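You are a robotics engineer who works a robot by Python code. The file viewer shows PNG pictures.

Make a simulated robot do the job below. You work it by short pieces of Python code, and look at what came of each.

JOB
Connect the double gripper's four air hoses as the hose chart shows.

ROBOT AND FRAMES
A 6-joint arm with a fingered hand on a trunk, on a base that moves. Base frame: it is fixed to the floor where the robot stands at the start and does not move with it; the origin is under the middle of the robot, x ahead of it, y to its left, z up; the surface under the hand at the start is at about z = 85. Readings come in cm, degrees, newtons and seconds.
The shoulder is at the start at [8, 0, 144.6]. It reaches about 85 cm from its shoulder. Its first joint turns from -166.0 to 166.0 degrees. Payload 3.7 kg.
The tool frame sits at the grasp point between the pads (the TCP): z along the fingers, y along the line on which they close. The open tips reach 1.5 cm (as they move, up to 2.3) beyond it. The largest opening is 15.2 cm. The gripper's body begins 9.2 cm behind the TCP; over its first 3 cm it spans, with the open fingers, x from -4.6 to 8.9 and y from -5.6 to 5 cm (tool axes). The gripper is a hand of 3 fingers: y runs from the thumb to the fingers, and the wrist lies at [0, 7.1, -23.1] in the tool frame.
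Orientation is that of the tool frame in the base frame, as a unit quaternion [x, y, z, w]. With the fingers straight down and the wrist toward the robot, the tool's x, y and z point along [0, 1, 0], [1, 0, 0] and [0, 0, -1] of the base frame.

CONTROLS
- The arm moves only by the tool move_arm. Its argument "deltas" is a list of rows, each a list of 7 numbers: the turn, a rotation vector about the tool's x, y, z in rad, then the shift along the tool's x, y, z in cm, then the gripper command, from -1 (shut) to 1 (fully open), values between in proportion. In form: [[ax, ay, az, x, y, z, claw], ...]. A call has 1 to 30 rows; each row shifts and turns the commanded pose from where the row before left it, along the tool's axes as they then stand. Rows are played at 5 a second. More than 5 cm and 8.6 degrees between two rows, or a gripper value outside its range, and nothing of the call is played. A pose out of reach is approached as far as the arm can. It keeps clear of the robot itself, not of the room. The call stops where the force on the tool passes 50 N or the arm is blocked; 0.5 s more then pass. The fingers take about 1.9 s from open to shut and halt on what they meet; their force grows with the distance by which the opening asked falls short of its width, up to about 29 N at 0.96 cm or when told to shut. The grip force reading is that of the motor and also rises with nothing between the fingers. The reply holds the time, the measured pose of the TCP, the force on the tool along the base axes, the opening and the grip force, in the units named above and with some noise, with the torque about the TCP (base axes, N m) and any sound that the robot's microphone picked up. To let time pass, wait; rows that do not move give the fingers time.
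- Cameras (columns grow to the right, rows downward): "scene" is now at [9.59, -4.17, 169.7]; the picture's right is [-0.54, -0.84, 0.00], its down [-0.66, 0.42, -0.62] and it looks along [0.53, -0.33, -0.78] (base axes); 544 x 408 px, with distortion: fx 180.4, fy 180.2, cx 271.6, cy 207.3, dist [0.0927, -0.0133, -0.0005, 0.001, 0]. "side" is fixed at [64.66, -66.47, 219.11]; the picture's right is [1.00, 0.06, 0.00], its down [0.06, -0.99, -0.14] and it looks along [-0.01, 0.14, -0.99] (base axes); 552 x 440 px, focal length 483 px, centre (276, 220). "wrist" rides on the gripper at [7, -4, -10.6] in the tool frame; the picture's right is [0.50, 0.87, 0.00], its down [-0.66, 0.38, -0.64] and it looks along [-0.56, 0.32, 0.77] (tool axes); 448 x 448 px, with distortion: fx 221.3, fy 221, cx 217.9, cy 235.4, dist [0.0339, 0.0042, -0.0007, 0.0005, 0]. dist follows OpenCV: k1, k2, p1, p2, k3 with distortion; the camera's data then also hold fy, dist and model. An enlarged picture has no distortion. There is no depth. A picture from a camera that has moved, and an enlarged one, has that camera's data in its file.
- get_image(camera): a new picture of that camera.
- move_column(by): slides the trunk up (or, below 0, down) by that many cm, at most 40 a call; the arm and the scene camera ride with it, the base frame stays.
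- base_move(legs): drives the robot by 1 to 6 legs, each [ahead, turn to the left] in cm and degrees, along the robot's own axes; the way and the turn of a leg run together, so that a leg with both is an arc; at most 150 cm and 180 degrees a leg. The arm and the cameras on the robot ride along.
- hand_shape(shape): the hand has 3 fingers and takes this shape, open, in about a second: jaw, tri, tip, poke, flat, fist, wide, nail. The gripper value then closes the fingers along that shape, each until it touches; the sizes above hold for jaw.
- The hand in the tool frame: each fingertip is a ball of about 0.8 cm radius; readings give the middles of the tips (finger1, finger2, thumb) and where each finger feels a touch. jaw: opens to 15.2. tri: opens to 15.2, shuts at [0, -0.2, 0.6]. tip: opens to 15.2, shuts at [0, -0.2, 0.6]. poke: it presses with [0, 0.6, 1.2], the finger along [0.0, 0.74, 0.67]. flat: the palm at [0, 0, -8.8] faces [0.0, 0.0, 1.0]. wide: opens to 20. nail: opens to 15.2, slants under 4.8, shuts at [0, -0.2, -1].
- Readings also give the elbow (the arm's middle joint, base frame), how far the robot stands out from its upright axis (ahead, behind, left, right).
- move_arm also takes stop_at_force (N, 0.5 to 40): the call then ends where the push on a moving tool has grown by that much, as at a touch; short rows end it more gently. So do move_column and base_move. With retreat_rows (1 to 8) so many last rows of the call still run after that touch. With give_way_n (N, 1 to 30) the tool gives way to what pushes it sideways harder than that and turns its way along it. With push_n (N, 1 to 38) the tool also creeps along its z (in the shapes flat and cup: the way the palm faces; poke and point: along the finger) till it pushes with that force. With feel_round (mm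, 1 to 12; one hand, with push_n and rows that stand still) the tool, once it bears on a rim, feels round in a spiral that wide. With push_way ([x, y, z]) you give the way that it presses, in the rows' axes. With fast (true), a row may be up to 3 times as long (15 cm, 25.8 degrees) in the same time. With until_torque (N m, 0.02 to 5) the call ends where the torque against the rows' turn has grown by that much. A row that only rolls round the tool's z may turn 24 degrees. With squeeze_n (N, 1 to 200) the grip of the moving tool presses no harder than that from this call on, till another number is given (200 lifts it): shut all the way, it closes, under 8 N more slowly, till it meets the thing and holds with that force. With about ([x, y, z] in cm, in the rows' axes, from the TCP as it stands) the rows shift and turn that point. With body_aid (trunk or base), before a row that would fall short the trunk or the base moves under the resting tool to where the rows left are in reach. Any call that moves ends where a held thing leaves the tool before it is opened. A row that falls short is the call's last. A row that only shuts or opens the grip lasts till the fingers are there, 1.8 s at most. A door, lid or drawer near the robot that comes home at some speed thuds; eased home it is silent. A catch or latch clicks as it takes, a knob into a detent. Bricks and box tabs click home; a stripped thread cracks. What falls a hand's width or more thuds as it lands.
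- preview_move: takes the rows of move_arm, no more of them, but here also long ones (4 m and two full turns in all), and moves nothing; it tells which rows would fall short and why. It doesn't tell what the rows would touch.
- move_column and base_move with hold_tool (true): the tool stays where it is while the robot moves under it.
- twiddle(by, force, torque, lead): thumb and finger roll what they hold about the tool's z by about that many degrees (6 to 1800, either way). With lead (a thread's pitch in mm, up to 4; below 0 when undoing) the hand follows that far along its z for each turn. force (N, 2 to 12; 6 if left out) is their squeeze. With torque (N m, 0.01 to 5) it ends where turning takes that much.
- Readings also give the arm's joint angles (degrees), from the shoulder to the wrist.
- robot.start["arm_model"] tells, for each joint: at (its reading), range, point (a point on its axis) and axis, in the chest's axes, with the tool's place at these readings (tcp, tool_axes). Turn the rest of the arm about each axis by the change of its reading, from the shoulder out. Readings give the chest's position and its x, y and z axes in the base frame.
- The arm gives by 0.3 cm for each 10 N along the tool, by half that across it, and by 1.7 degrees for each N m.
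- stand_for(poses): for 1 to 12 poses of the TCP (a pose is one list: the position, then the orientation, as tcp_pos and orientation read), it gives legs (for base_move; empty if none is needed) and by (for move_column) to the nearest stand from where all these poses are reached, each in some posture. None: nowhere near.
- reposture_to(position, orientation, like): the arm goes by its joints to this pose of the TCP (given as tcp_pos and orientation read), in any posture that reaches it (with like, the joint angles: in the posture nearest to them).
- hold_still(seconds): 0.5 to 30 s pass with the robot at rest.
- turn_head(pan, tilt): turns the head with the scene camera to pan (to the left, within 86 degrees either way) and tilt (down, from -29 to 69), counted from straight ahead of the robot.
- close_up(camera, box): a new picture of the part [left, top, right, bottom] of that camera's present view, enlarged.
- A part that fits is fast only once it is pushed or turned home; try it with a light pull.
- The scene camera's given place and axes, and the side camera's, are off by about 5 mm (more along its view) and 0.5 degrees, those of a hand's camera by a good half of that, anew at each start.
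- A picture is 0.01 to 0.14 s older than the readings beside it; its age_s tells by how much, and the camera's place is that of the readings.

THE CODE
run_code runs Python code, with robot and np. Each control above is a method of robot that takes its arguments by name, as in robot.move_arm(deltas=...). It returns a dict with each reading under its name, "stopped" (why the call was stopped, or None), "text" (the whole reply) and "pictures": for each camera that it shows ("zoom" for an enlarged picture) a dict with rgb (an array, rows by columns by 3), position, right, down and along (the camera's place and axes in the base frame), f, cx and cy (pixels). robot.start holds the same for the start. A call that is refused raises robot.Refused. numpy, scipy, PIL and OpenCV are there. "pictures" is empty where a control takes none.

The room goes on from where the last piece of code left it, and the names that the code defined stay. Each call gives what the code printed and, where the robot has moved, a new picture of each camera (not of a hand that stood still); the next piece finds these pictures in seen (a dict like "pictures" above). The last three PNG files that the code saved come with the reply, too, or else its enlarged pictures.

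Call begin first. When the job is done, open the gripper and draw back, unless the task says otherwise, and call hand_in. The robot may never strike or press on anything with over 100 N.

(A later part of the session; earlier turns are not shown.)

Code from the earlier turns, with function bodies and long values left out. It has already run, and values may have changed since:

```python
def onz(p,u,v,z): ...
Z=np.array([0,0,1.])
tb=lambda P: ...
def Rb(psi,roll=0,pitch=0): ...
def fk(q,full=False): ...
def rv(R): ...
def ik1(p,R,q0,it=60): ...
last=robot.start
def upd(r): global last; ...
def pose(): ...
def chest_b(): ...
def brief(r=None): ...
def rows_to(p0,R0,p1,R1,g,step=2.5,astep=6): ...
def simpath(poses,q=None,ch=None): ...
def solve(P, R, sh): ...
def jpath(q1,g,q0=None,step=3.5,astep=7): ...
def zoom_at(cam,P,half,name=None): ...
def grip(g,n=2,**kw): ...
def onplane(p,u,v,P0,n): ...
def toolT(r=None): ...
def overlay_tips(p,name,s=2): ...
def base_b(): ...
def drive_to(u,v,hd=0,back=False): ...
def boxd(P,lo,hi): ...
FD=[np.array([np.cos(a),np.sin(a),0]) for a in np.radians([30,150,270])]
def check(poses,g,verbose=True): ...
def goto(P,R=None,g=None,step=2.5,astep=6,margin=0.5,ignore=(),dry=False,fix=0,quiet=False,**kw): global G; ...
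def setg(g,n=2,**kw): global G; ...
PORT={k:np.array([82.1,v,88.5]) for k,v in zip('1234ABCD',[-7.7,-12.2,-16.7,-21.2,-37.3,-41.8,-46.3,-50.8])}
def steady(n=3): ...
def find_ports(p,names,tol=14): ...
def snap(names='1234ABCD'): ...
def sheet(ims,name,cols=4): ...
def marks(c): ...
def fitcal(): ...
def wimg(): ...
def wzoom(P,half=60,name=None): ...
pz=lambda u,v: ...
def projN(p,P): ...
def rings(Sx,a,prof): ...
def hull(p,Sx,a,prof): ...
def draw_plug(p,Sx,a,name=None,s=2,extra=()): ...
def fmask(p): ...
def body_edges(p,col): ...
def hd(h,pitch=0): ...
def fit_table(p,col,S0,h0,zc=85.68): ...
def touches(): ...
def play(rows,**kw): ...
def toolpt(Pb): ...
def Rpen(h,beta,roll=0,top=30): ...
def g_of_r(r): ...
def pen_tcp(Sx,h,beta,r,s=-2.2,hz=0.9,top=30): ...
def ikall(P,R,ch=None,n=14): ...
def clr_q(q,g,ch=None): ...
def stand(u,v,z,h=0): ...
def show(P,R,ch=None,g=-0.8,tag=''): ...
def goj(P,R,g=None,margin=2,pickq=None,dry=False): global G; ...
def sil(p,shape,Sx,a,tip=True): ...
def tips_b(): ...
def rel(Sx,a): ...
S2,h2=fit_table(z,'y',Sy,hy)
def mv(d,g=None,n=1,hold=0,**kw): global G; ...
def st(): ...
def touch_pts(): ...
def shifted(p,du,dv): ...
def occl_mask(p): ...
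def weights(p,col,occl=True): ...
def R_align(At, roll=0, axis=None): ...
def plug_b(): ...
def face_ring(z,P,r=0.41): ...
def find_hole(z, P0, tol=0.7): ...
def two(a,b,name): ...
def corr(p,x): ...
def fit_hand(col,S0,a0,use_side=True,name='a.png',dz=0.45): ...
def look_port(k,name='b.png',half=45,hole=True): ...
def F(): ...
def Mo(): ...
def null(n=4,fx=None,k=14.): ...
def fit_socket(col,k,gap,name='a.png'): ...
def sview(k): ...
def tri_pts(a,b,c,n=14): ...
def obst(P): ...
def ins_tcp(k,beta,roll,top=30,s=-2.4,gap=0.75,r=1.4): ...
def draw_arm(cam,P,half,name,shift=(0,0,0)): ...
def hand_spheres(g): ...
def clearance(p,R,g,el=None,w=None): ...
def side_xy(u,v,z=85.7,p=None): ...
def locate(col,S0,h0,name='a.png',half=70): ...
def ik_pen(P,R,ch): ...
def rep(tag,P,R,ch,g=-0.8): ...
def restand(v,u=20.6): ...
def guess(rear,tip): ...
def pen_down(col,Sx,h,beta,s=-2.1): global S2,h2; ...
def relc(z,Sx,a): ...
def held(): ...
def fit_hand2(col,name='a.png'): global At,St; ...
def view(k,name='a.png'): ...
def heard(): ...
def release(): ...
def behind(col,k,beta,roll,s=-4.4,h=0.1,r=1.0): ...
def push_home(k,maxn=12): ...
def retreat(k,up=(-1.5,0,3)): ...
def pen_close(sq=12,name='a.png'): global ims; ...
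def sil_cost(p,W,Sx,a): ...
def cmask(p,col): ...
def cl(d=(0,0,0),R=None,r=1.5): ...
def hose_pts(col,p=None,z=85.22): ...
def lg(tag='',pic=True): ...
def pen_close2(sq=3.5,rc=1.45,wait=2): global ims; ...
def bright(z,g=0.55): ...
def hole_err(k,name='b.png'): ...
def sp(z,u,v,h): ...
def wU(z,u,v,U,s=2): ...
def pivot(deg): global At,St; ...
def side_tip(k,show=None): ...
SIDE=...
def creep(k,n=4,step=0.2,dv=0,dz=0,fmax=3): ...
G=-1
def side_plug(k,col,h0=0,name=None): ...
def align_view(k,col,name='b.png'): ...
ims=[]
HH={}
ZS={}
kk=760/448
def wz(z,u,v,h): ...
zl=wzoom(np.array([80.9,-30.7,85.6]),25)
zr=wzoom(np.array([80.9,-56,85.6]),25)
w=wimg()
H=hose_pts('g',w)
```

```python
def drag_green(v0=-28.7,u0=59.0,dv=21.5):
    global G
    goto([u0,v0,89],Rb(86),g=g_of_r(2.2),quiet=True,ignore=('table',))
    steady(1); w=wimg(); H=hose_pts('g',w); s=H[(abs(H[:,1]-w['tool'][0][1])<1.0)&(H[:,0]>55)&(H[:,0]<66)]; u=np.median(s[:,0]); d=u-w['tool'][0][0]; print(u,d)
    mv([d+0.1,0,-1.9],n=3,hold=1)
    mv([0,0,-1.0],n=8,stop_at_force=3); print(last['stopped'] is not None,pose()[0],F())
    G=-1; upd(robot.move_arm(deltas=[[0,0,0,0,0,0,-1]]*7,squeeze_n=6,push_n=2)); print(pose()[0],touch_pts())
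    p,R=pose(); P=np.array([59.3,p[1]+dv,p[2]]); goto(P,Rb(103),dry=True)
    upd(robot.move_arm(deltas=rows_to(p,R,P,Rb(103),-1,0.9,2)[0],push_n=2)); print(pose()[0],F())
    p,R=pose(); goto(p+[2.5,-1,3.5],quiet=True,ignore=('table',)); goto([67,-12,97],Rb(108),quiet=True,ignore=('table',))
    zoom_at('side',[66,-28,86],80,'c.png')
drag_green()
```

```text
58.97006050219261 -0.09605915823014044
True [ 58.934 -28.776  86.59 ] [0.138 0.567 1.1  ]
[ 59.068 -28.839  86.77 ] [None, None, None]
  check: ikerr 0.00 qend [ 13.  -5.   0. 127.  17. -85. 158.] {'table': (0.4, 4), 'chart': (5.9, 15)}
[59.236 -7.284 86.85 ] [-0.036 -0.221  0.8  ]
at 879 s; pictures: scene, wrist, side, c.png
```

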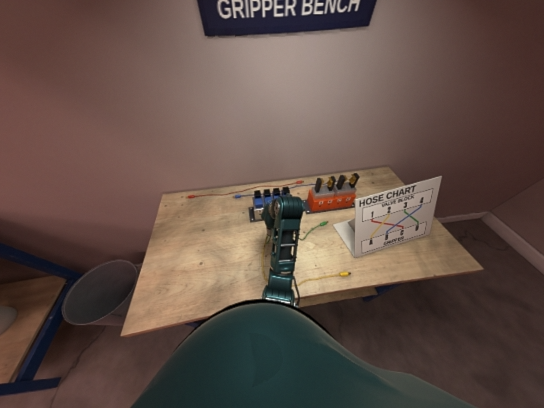

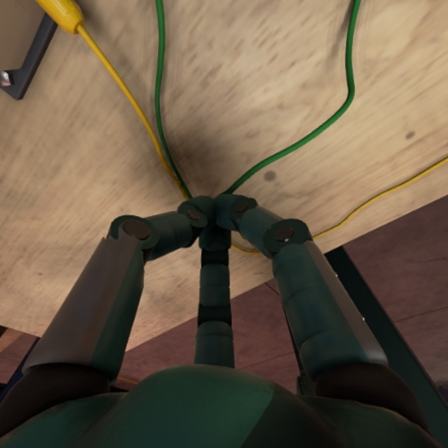

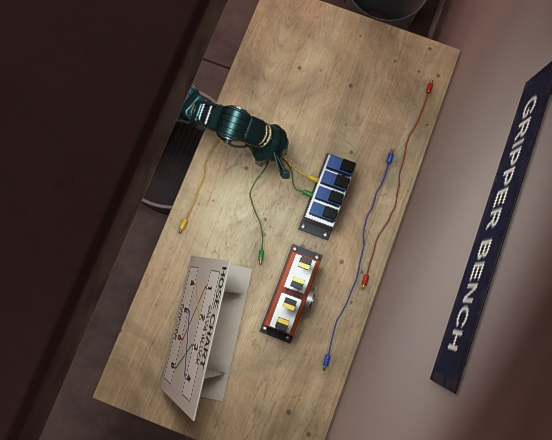

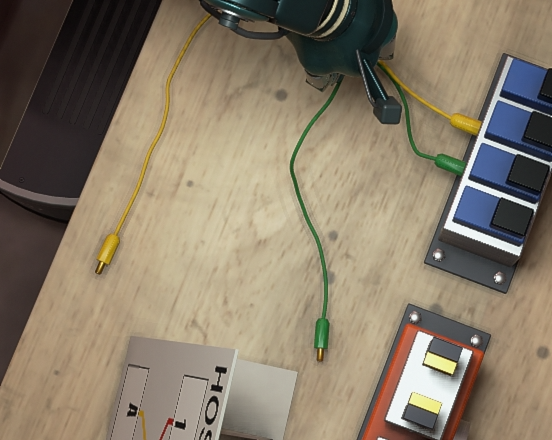

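```python
goto([61,-9,88.2],Rb(104),quiet=True,ignore=('table',),step=1.5)
mv([0,0,0],g_of_r(2.4),hold=4)
p,R=pose(); goto(p+[1,0,3],quiet=True,ignore=('table',)); goto([67,-12,97],Rb(108),quiet=True,ignore=('table',))
zoom_at('side',[66,-28,86],80,'c.png');
```

```text
at 887 s; pictures: scene, wrist, side, c.png
```

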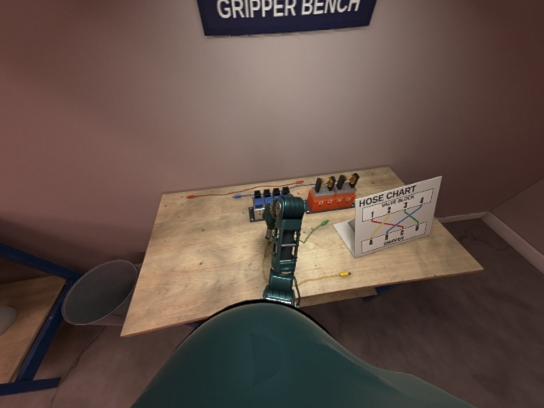

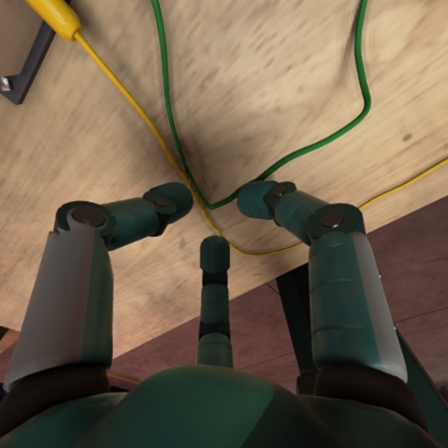

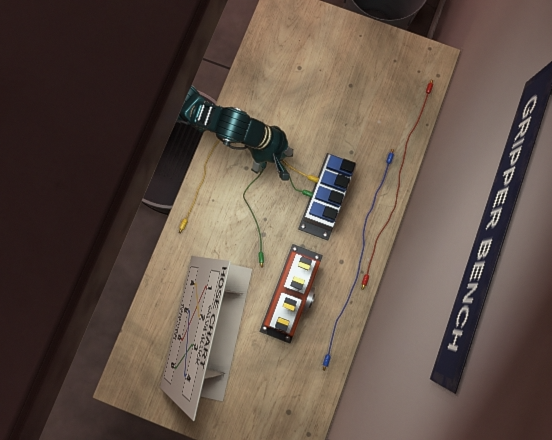

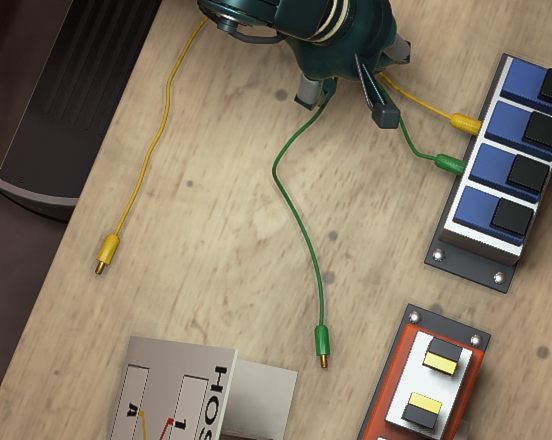

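```python
Sx,h=guess((261.3,253),(262.3,266.3))
Ph=pen_tcp(Sx,h,46,1.9,-2.2)+[0,0,7]
goj(Ph,Rpen(h,46),g=g_of_r(2.9))
pen_down('g',Sx,h,46,s=-2.15)
def pen_close3(sq=14,sq2=18,wait=3):
    global ims
    ims=[]; l=np.cross(Z,hd(h2)); rr=rel(S2,hd(h2)); off=(rr[1,1]+rr[2,1])/2
    mv(-off*l+[0,0,-0.2],g_of_r(1.75),hold=4,squeeze_n=6); lg('a')
    mv([0,0,-0.15],n=1,hold=2); print(rel(S2,hd(h2)).round(2).tolist())
    mv([0,0,0],-1,hold=5,squeeze_n=sq); lg('shut')
    mv([0,0,1.3],n=4,hold=2); lg('up')
    steady(6); lg()
    mv([0,0,0],hold=6,squeeze_n=sq2); lg('sq2')
    for i in range(wait): steady(8); lg()
    sheet(ims[-8:],'a.png',4)
pen_close3()
```

```text
guess [ 74.8   -38.243  85.68 ] -64.84044570022398
  goj [ 35.  23.   0.  95.  19. -84.  81.] {'table': (6.8, 4), 'valve': (5.8, 9), 'grip': (4.5, 9), 'plugs': (6.4, 8)}
t 889.3 tcp [ 73.771 -36.734  94.24 ] psi 154.3 z [ 0.298 -0.63  -0.717] F [-0.257 -0.185  0.8  ] open 4.17 grip 0.0 q [35.1, 23.5, 0.0, 95.7, 19.4, -84.8, 80.4]  
   > joints allow a turn about the tool's z of: [80.0, -60.0]
plug shoulder [ 76.41  -33.669  85.68 ] heading -166.5 fill 0.08
Traceback (most recent call last):
  File "code156", line 4, in <module>
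    pen_down('g',Sx,h,46,s=-2.15)
    ~~~~~~~~^^^^^^^^^^^^^^^^^^^^^
  File "code75", line 9, in pen_down
    goto(Pg+[0,0,1.7],Rpen(h,beta),g=g_of_r(2.35),ignore=('table',),quiet=True)
    ~~~~^^^^^^^^^^^^^^^^^^^^^^^^^^^^^^^^^^^^^^^^^^^^^^^^^^^^^^^^^^^^^^^^^^^^^^^
  File "code19", line 42, in goto
    if e>0.6: raise RuntimeError('reach %.2f'%e)
              ^^^^^^^^^^^^^^^^^^^^^^^^^^^^^^^^^^
RuntimeError: reach 14.96
at 891 s; pictures: scene, wrist, side, a.png
```

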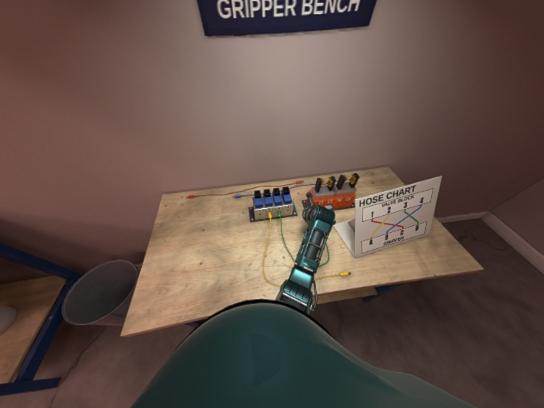

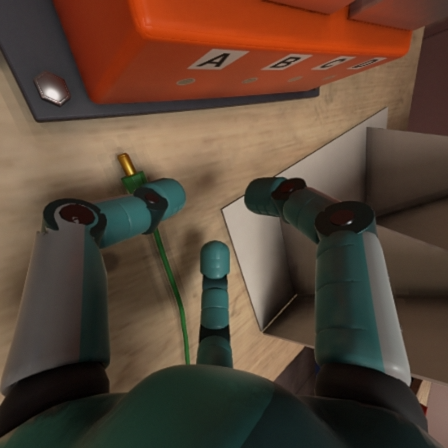

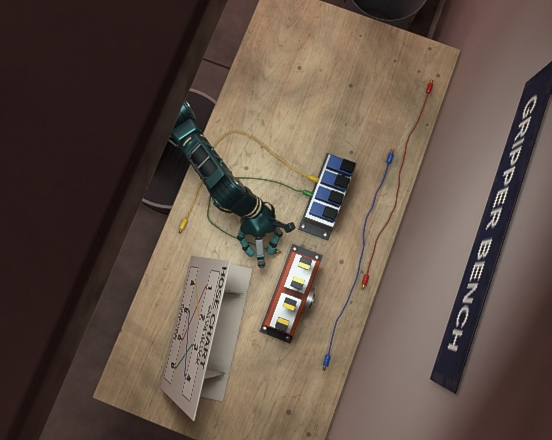

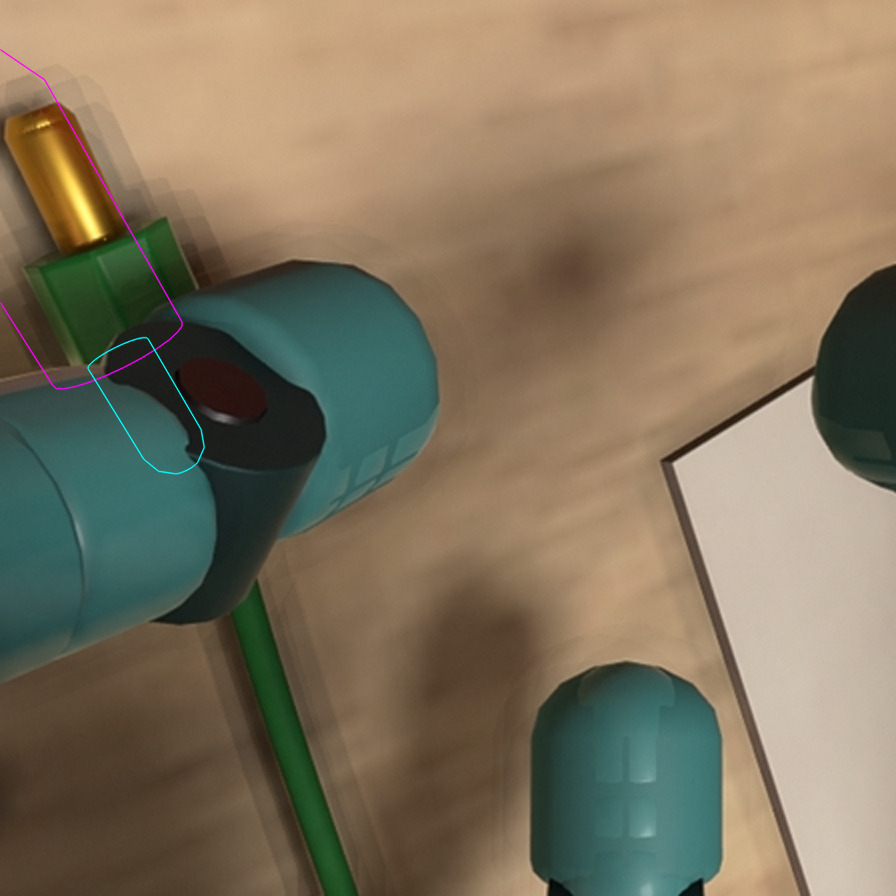

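```python
w=wimg(); a_=tb(onz(w,133,176,85.68)); b_=tb(onz(w,158,232,85.3)); print(a_,b_)
Sx,h=locate('g',a_,8,'a.png')
for dh in (0,-10,-20):
    rep(dh,pen_tcp(Sx,h+dh,46,1.9,-2.15),Rpen(h+dh,46),chest_b()); print(clr_q(ik_pen(pen_tcp(Sx,h+dh,46,1.9,-2.15)+[0,0,3.3],Rpen(h+dh,46),chest_b()),g_of_r(2.9)))
```

```text
[ 77.422 -33.85   85.68 ] [ 73.092 -34.458  85.3  ]
plug shoulder [ 77.441 -33.803  85.68 ] heading 6.0 fill 0.28
   0 (array([  48.,   41.,    0.,   48.,   36., -105.,   -3.]), {'table': (0.2, 8), 'chart': (-1.1, 14)})
{'table': (3.0541864146459803, 8), 'valve': (8.322114878263472, 8), 'grip': (2.842560794222334, 0), 'chart': (-0.19540640430999323, 16), 'wall': (29.74256079422234, 0), 'rib': (5.562584201630865, 14), 'plugs': (13.576205783279901, 9)}
   -10 (array([  47.,   34.,    0.,   61.,   39., -103.,   10.]), {'table': (0.2, 8), 'chart': (0.8, 14)})
{'table': (3.0544180055805272, 8), 'valve': (7.746175933965749, 8), 'grip': (2.8412479640936796, 0), 'chart': (2.045307723046487, 14), 'wall': (29.741247964093684, 0), 'rib': (8.091219713198676, 14), 'plugs': (12.670426200949569, 9)}
   -20 (array([ 46.,  29.,   0.,  70.,  40., -99.,  22.]), {'table': (0.2, 4), 'chart': (3.0, 14)})
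{'table': (3.054165313301536, 4), 'valve': (7.176556425701033, 8), 'grip': (2.8577128685925404, 0), 'chart': (4.029097631396396, 14), 'wall': (29.757712868592545, 0), 'rib': (10.669931810341094, 14), 'plugs': (11.329282022679045, 10)}
at 891 s; pictures: scene, wrist, side, a.png
```

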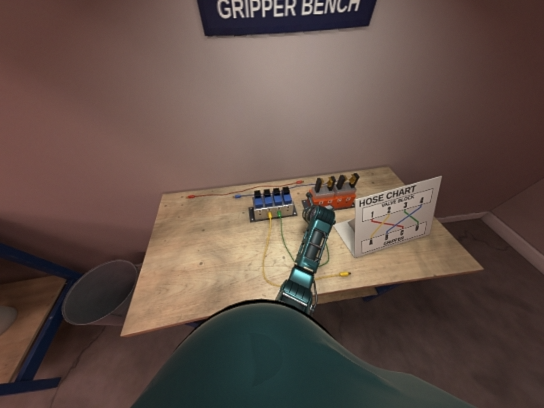

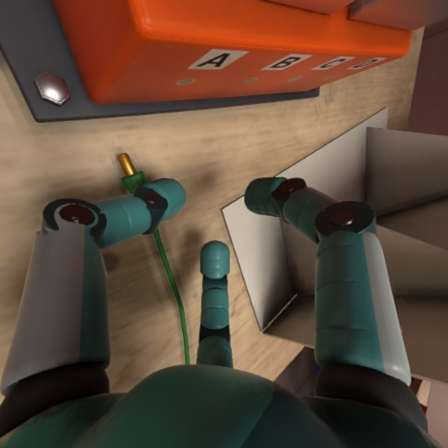

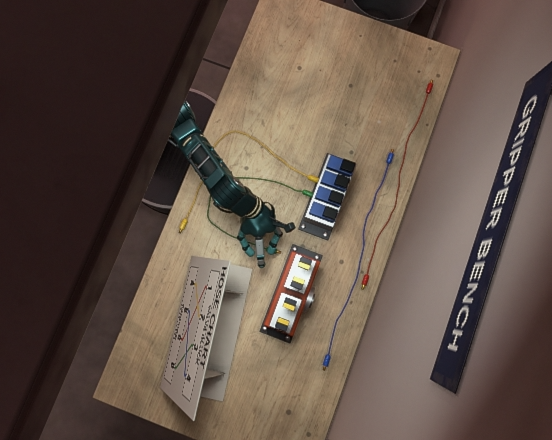

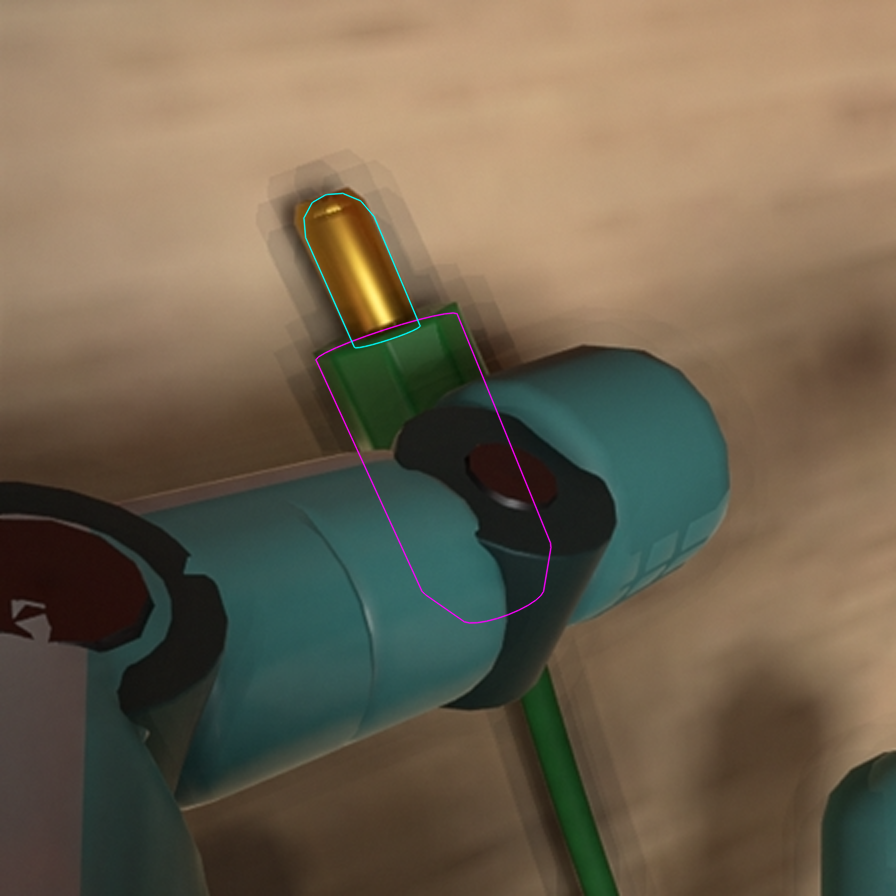

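```python
hh=-13; mid=Sx-1.9*hd(h); S1=mid+1.9*hd(hh); R1=Rpen(hh,45)
goto(pen_tcp(S1,hh,45,2.2,-1.9)+[0,0,3],R1,g=g_of_r(2.6),quiet=True,ignore=('table',))
goto(pen_tcp(S1,hh,45,2.2,-1.9)+[0,0,0.9],R1,quiet=True,ignore=('table',))
mv([0,0,-1.3],n=10,stop_at_force=3); ims=[]; lg()
mv([0,0,-0.15],g_of_r(1.45),hold=7,squeeze_n=3.5); lg()
mv([0,0,0.5],n=2,hold=1); p,R=pose()
goto(p+[-2.5,4,0],Rpen(-27,45),quiet=True,ignore=('table',),step=0.8,astep=3); lg()
mv([0,0,-0.6],n=6,stop_at_force=2); mv([0,0,0],g_of_r(2.6),hold=3); mv([0,0,2],n=2,hold=1); lg(); sheet(ims,'b.png',4)
Sx,h=locate('g',S1+[-2.6,3.8,0],-22,'a.png')
```

```text
r [2.73 2.67 2.64] z [0.57 0.62 0.6 ] open 3.58 grip 0.0 F [ 0.1 -0.9  1.9] [None, None, [-0.52, -2.82, 1.62]] sep 0.00 tipsep 4.62
 r [1.27 1.37 1.46] z [0.37 0.48 0.52] open 1.83 grip 3.2 F [0.  0.2 0.1] [None, [-1.19, 0.09, 0.49], [-0.39, -1.09, 0.8]] sep 1.46 tipsep 2.40
t 899.5 tcp [ 75.599 -34.028  87.69 ] psi -154.0 z [ 0.69  -0.153 -0.707] F [ 0.405 -0.293  0.2  ] open 1.4 grip 0.1 q [46.6, 30.4, 0.0, 68.9, 40.5, -99.6, 19.9] STOP stopped in row 1: the held thing left the tool; the commanded pose is now the measured one
   > joints allow a turn about the tool's z of: [140.0, -190.0]
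   > stopped in row 1: the held thing left the tool; the commanded pose is now the measured one
 r [1.58 1.35 1.36] z [0.58 0.62 0.63] open 1.4 grip 0.1 F [ 0.4 -0.3  0.2] [None, None, None] sep 0.00 tipsep 2.34
 r [2.58 2.61 2.6 ] z [0.62 0.6  0.6 ] open 3.52 grip 0.1 F [ 0.8  0.4 -0.7] [None, None, None] sep 0.00 tipsep 4.53
plug shoulder [ 77.795 -34.339  85.68 ] heading -1.2 fill 0.38
at 904 s; pictures: scene, wrist, side, b.png, a.png
```

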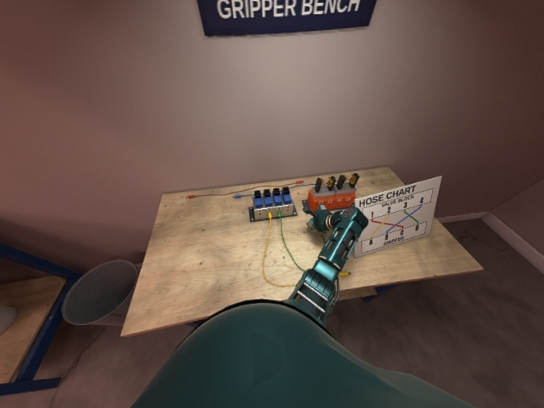

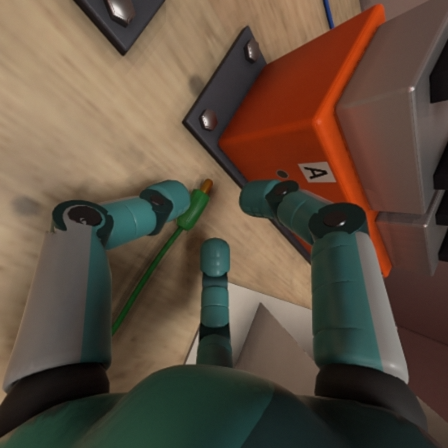

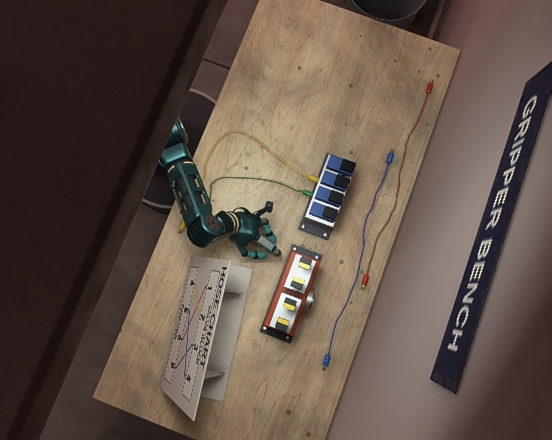

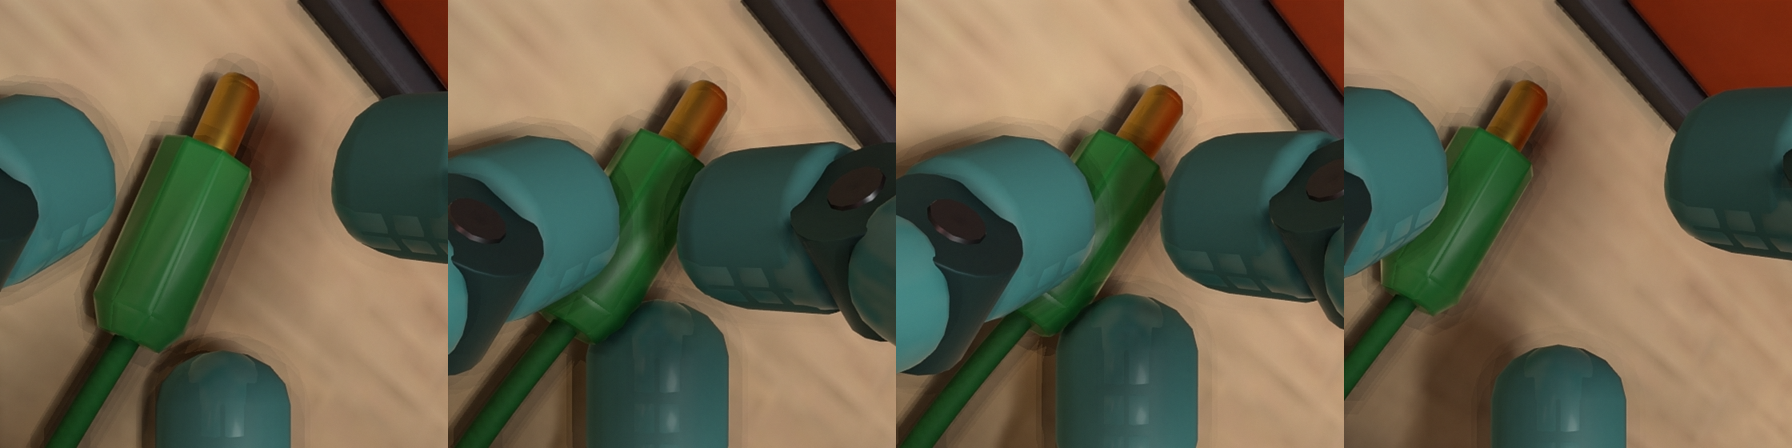

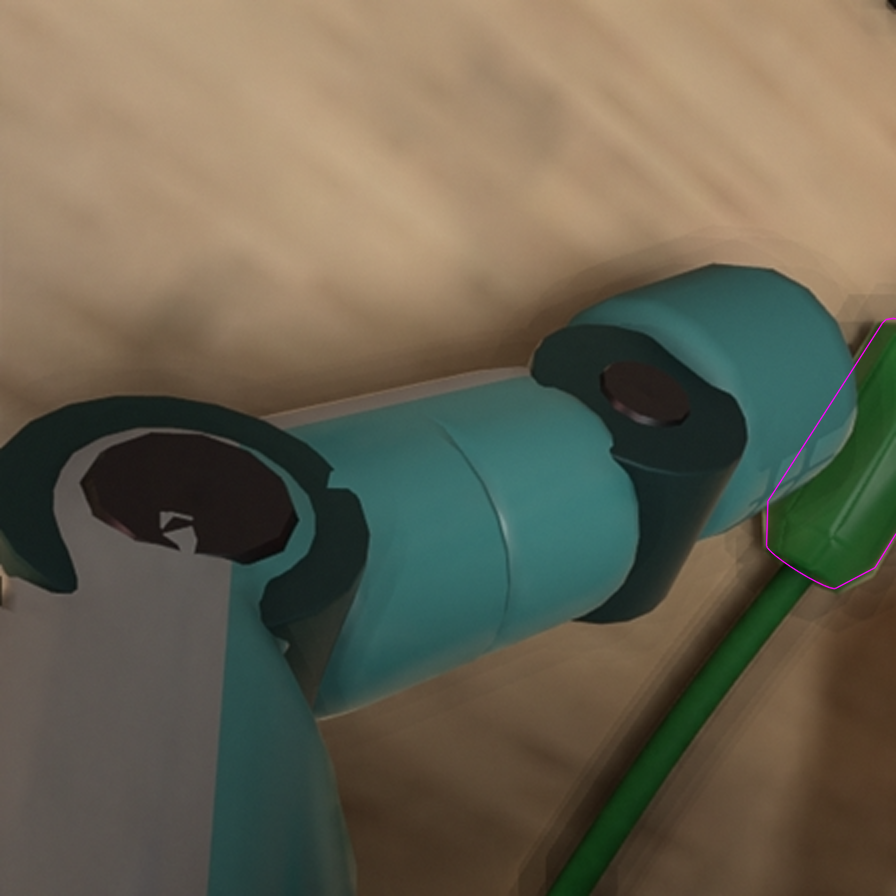

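```python
mv([0.3,0,-1.5],n=3,hold=1); mv([0,0,-1.2],n=8,stop_at_force=2.5); mv([0,0,0.15],hold=1)
p,R=pose(); goto(p+[-0.5,5.5,0],R,quiet=True,ignore=('table',),step=0.6,stop_at_force=5)
mv([0,-0.6,2.5],n=2,hold=1)
Sx,h=locate('g',np.array([77.5,-30,85.68]),-10,'a.png')
rep(0,pen_tcp(Sx,h,46,1.9,-2.15),Rpen(h,46),chest_b())
```

```text
plug shoulder [ 78.166 -29.783  85.68 ] heading 13.1 fill 1.02
   0 (array([  45.,   40.,    0.,   50.,   35., -108.,   -6.]), {'table': (0.2, 8), 'chart': (-1.5, 14)})
at 911 s; pictures: scene, wrist, side, a.png
```

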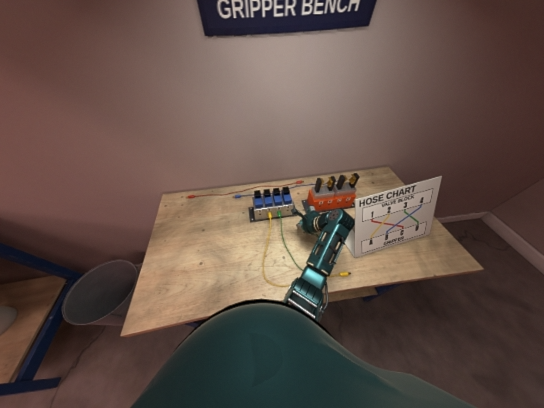

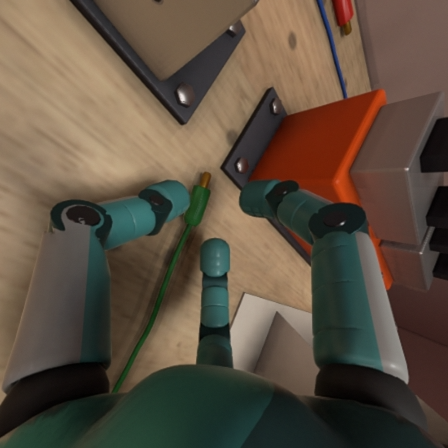

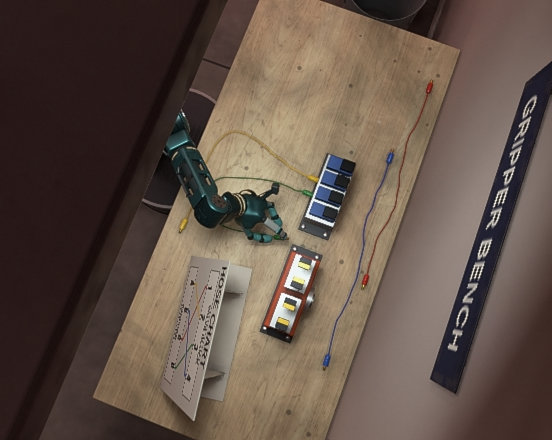

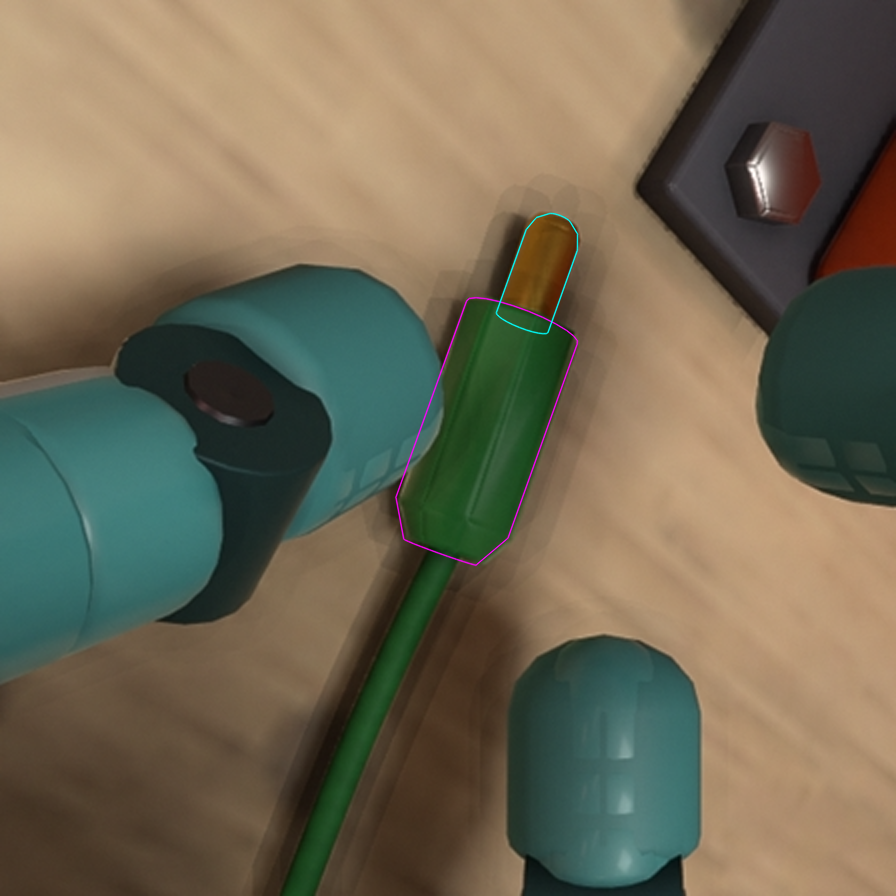

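```python
R1=Rpen(-60,55); 
goto([72,-32,93],Rpen(-35,50),quiet=True,ignore=('table',),g=g_of_r(1.0))
goto([67.5,-35.5,89],R1,ignore=('table',)); w=wimg(); H=hose_pts('g',w)
for u in (62,65,68,71):
    s=H[(abs(H[:,0]-u)<0.5)&(H[:,1]<-26)]; print(u,len(s),np.median(s[:,1]) if len(s) else None)
```

```text
check: ikerr 0.00 qend [ 43.  17.   0.  98.  29. -93.  74.] {'table': (2.4, 4)}
t 914.1 tcp [ 67.451 -35.477  89.01 ] psi 155.2 z [ 0.292 -0.497 -0.817] F [0.322 0.31  0.3  ] open 0.34 grip 0.0 q [43.3, 17.1, 0.0, 98.2, 28.9, -92.5, 73.4]  
   > joints allow a turn about the tool's z of: [90.0, -40.0]
62 49 -32.3605384000956
65 2 -32.240706946547945
68 56 -31.531002387208908
71 111 -30.886449011594042
at 914 s; pictures: scene, wrist, side
```

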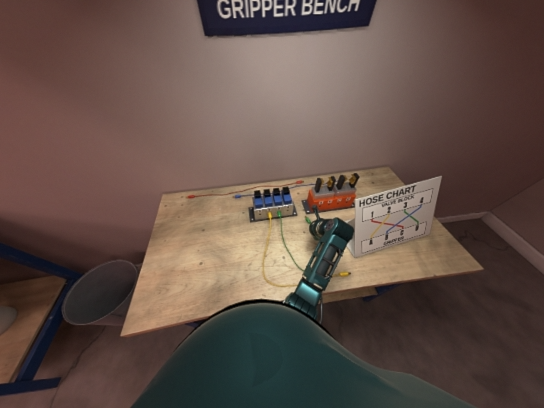

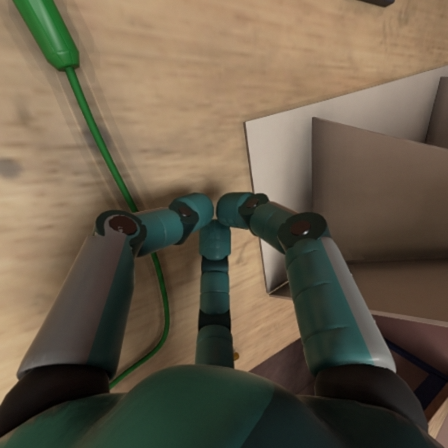

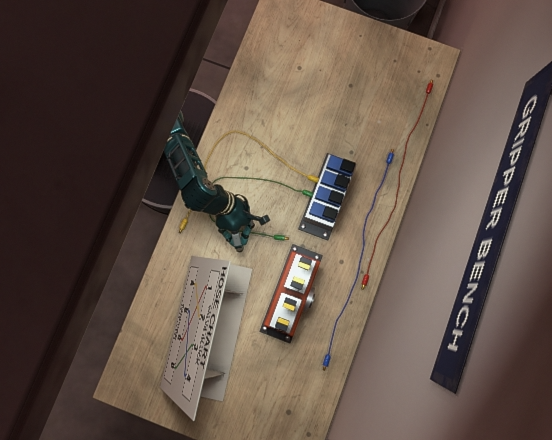

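```python
mv([-1.5,0.5,-1.7],n=3,hold=1); mv([0,0,-1.3],n=10,stop_at_force=2.5); print(pose()[0]); mv([0,0,0.05],hold=1)
p,R=pose(); goto(p+[-2,11,0],R,quiet=True,ignore=('table',),step=0.7,stop_at_force=6); print(F(),pose()[0])
mv([0.3,-1.0,0.5],n=2,hold=1); mv([0.5,-0.5,4],n=3,hold=2)
zoom_at('side',[66,-25,86],70,'c.png');
```

```text
[ 65.939 -34.858  86.81 ]
[-0.734 -0.333  0.5  ] [ 64.049 -23.915  86.96 ]
at 925 s; pictures: scene, wrist, side, c.png
```

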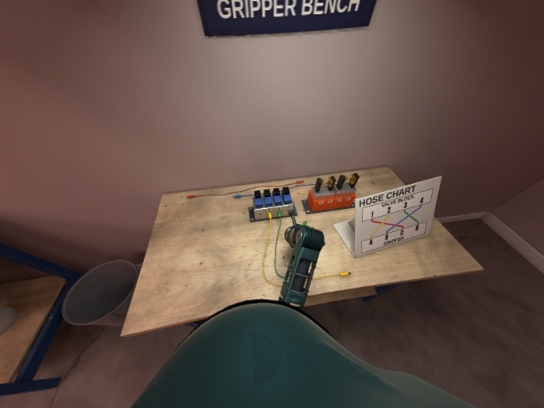

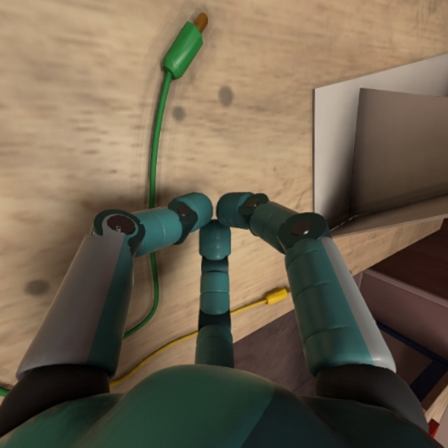

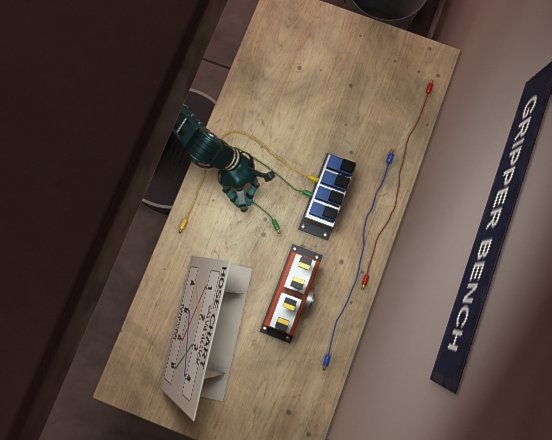

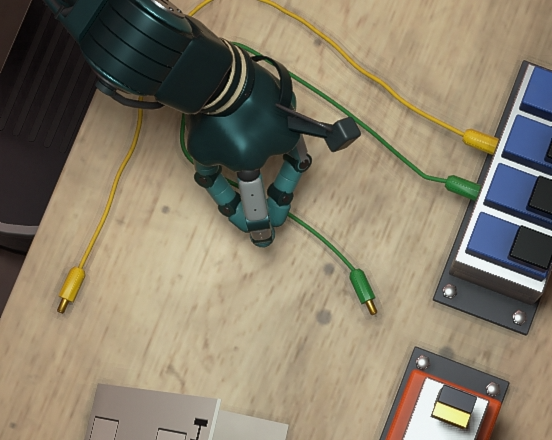

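```python
Sx,h=guess((273.8,220.7),(280,233.3))
goto(pen_tcp(Sx,h,46,1.9,-2.2)+[0,0,5],Rpen(h,46),g=g_of_r(2.9),quiet=True,ignore=('table',))
pen_down('g',Sx,h,46,s=-2.15); 
def pen_close3(sq=14,sq2=18,wait=3):
    global ims
    ims=[]; l=np.cross(Z,hd(h2)); rr=rel(S2,hd(h2)); off=(rr[1,1]+rr[2,1])/2
    mv(-off*l+[0,0,-0.2],g_of_r(1.75),hold=4,squeeze_n=6); lg('a')
    mv([0,0,-0.15],n=1,hold=2); print(rel(S2,hd(h2)).round(2).tolist())
    mv([0,0,0],-1,hold=5,squeeze_n=sq); lg('shut')
    mv([0,0,1.3],n=4,hold=2); lg('up')
    steady(6); lg()
    mv([0,0,0],hold=6,squeeze_n=sq2); lg('sq2')
    for i in range(wait): steady(8); lg()
    sheet(ims[-8:],'a.png',4)
pen_close3()
```

```text
guess [ 75.744 -28.11   85.68 ] -43.373404205687855
plug shoulder [ 75.63  -27.964  85.68 ] heading -44.9 fill 0.51
plug shoulder [ 75.627 -27.981  85.68 ] heading -44.7 fill 0.58
stopped
plug shoulder [ 75.562 -27.96   85.68 ] heading -43.9 fill 1.00
tips rel [[0.13, 0.16, 2.88], [-2.36, -1.78, 0.34], [-2.39, 2.26, 0.25]] [None, None, [-0.43, -2.53, 1.52]] [-0.238 -0.682  1.66 ]
a r [1.33 1.49 1.53] z [0.44 0.49 0.5 ] open 1.96 grip 3.2 F [0.  0.5 1. ] [None, [-0.97, 0.26, 0.51], [-0.49, -1.3, 0.81]] sep 1.66 tipsep 2.65
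[[-0.61, 0.15, 1.89], [-1.97, -1.16, 0.45], [-1.94, 1.49, 0.42]]
shut r [0.38 1.42 1.48] z [0.07 0.44 0.48] open 1.67 grip 13.9 F [-0.2  0.   3.6] [[0.05, -0.06, 0.89], [-1.08, 0.16, 0.58], [-0.4, -0.99, 0.56]] sep 1.34 tipsep 2.50
up r [0.23 1.13 1.21] z [-0.06  0.4   0.38] open 1.57 grip 13.7 F [ 0.1 -0.2 -0.3] [None, [-0.88, 0.12, 1.05], [-0.31, -0.95, 0.73]] sep 1.25 tipsep 2.06
 r [0.23 1.13 1.22] z [-0.06  0.4   0.34] open 1.58 grip 13.4 F [-0.2 -0.3 -0.2] [None, [-0.91, 0.17, 1.02], [-0.29, -0.88, 0.78]] sep 1.24 tipsep 2.07
sq2 r [0.27 1.13 1.24] z [-0.15  0.4   0.38] open 1.55 grip 18.0 F [-0.2  0.1 -0.1] [None, [-0.84, 0.1, 1.0], [-0.31, -0.84, 0.79]] sep 1.10 tipsep 2.07
 r [0.27 1.13 1.24] z [-0.15  0.4   0.38] open 1.55 grip 18.3 F [ 0. -0.  0.] [None, [-0.95, 0.06, 1.04], [-0.27, -0.91, 0.91]] sep 1.19 tipsep 2.07
 r [0.27 1.13 1.24] z [-0.15  0.4   0.38] open 1.55 grip 17.3 F [ 0.2 -0.1  0. ] [None, [-0.89, 0.03, 1.02], [-0.25, -0.85, 0.8]] sep 1.11 tipsep 2.07
 r [0.27 1.13 1.24] z [-0.15  0.4   0.38] open 1.55 grip 18.3 F [ 0.1 -0.3  0.3] [None, [-0.88, 0.14, 1.08], [-0.32, -0.82, 0.75]] sep 1.16 tipsep 2.07
at 954 s; pictures: scene, wrist, side, a.png
```

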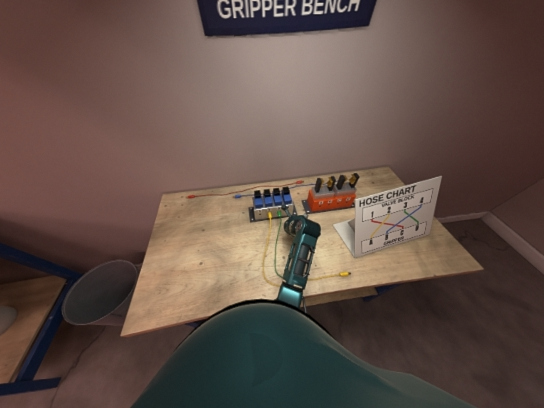

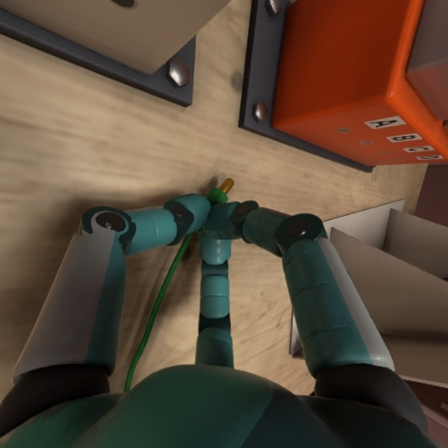

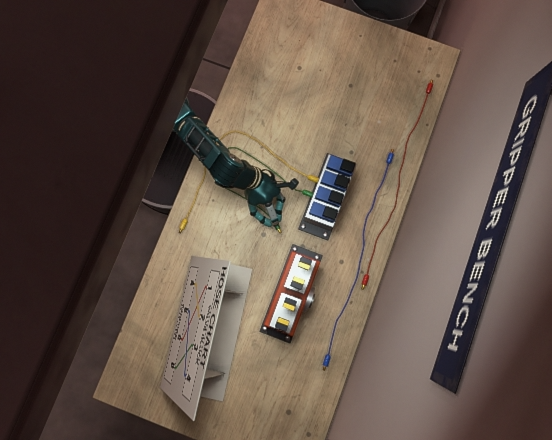

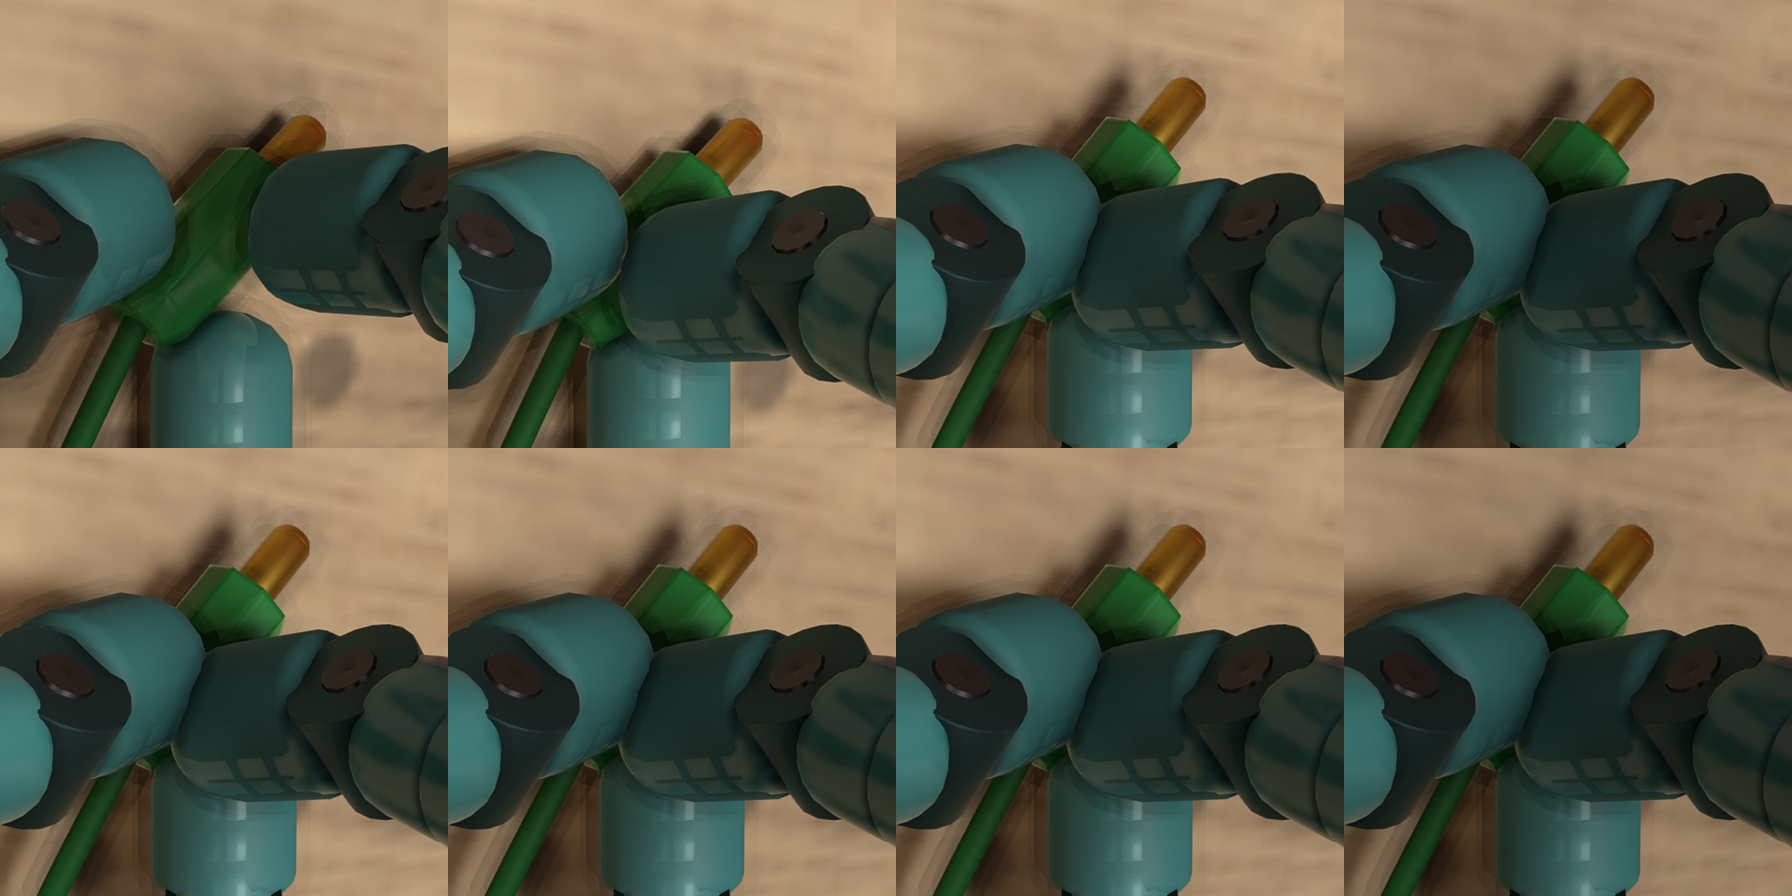

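```python
b=np.radians(45); At=np.cos(b)*Z+np.sin(b)*FD[0]; St=np.array([0.42,0.3,2.5])
St,At=fit_hand('g',*plug_b(),use_side=False,dz=0.55,name='b.png'); print('beta',np.degrees(np.arccos(At[2])))
for hh in (1,-1):
  for roll in (61,65):
    Ri=R_align(At,roll,hd(hh)); P=PORT['D']+[-1.41-0.5,0.2,0]-Ri@St
    rep((hh,roll),P,Ri,chest_b(),g=g_of_r(1.3))
```

```text
in hand: S [ 75.735 -27.835  86.747] heading -39.7 pitch 0.2 tool S [0.476 0.124 2.503] a [0.662 0.283 0.694] shift [-0.289 -0.106]
   tips rel [[-2.0, 0.05, 1.76], [-2.26, -0.95, 0.83], [-2.19, 1.12, 0.74]]
beta 46.06216842806446
   (1, 61) (array([ 41.,  29.,   0.,  64.,  -9., -57.,  -0.]), {'table': (1.0, 15), 'chart': (2.1, 13), 'rib': (1.3, 6)})
   (1, 65) (array([ 41.,  28.,   0.,  63., -13., -52.,   1.]), {'table': (-0.1, 15), 'chart': (2.8, 13), 'rib': (1.3, 6)})
   (-1, 61) (array([ 40.,  29.,   0.,  64., -11., -57.,   3.]), {'table': (1.0, 15), 'chart': (2.7, 13), 'rib': (1.3, 6)})
   (-1, 65) (array([ 40.,  28.,   0.,  63., -16., -53.,   5.]), {'table': (-0.1, 15), 'chart': (3.4, 13), 'rib': (1.4, 6)})
at 954 s; pictures: b.png
```

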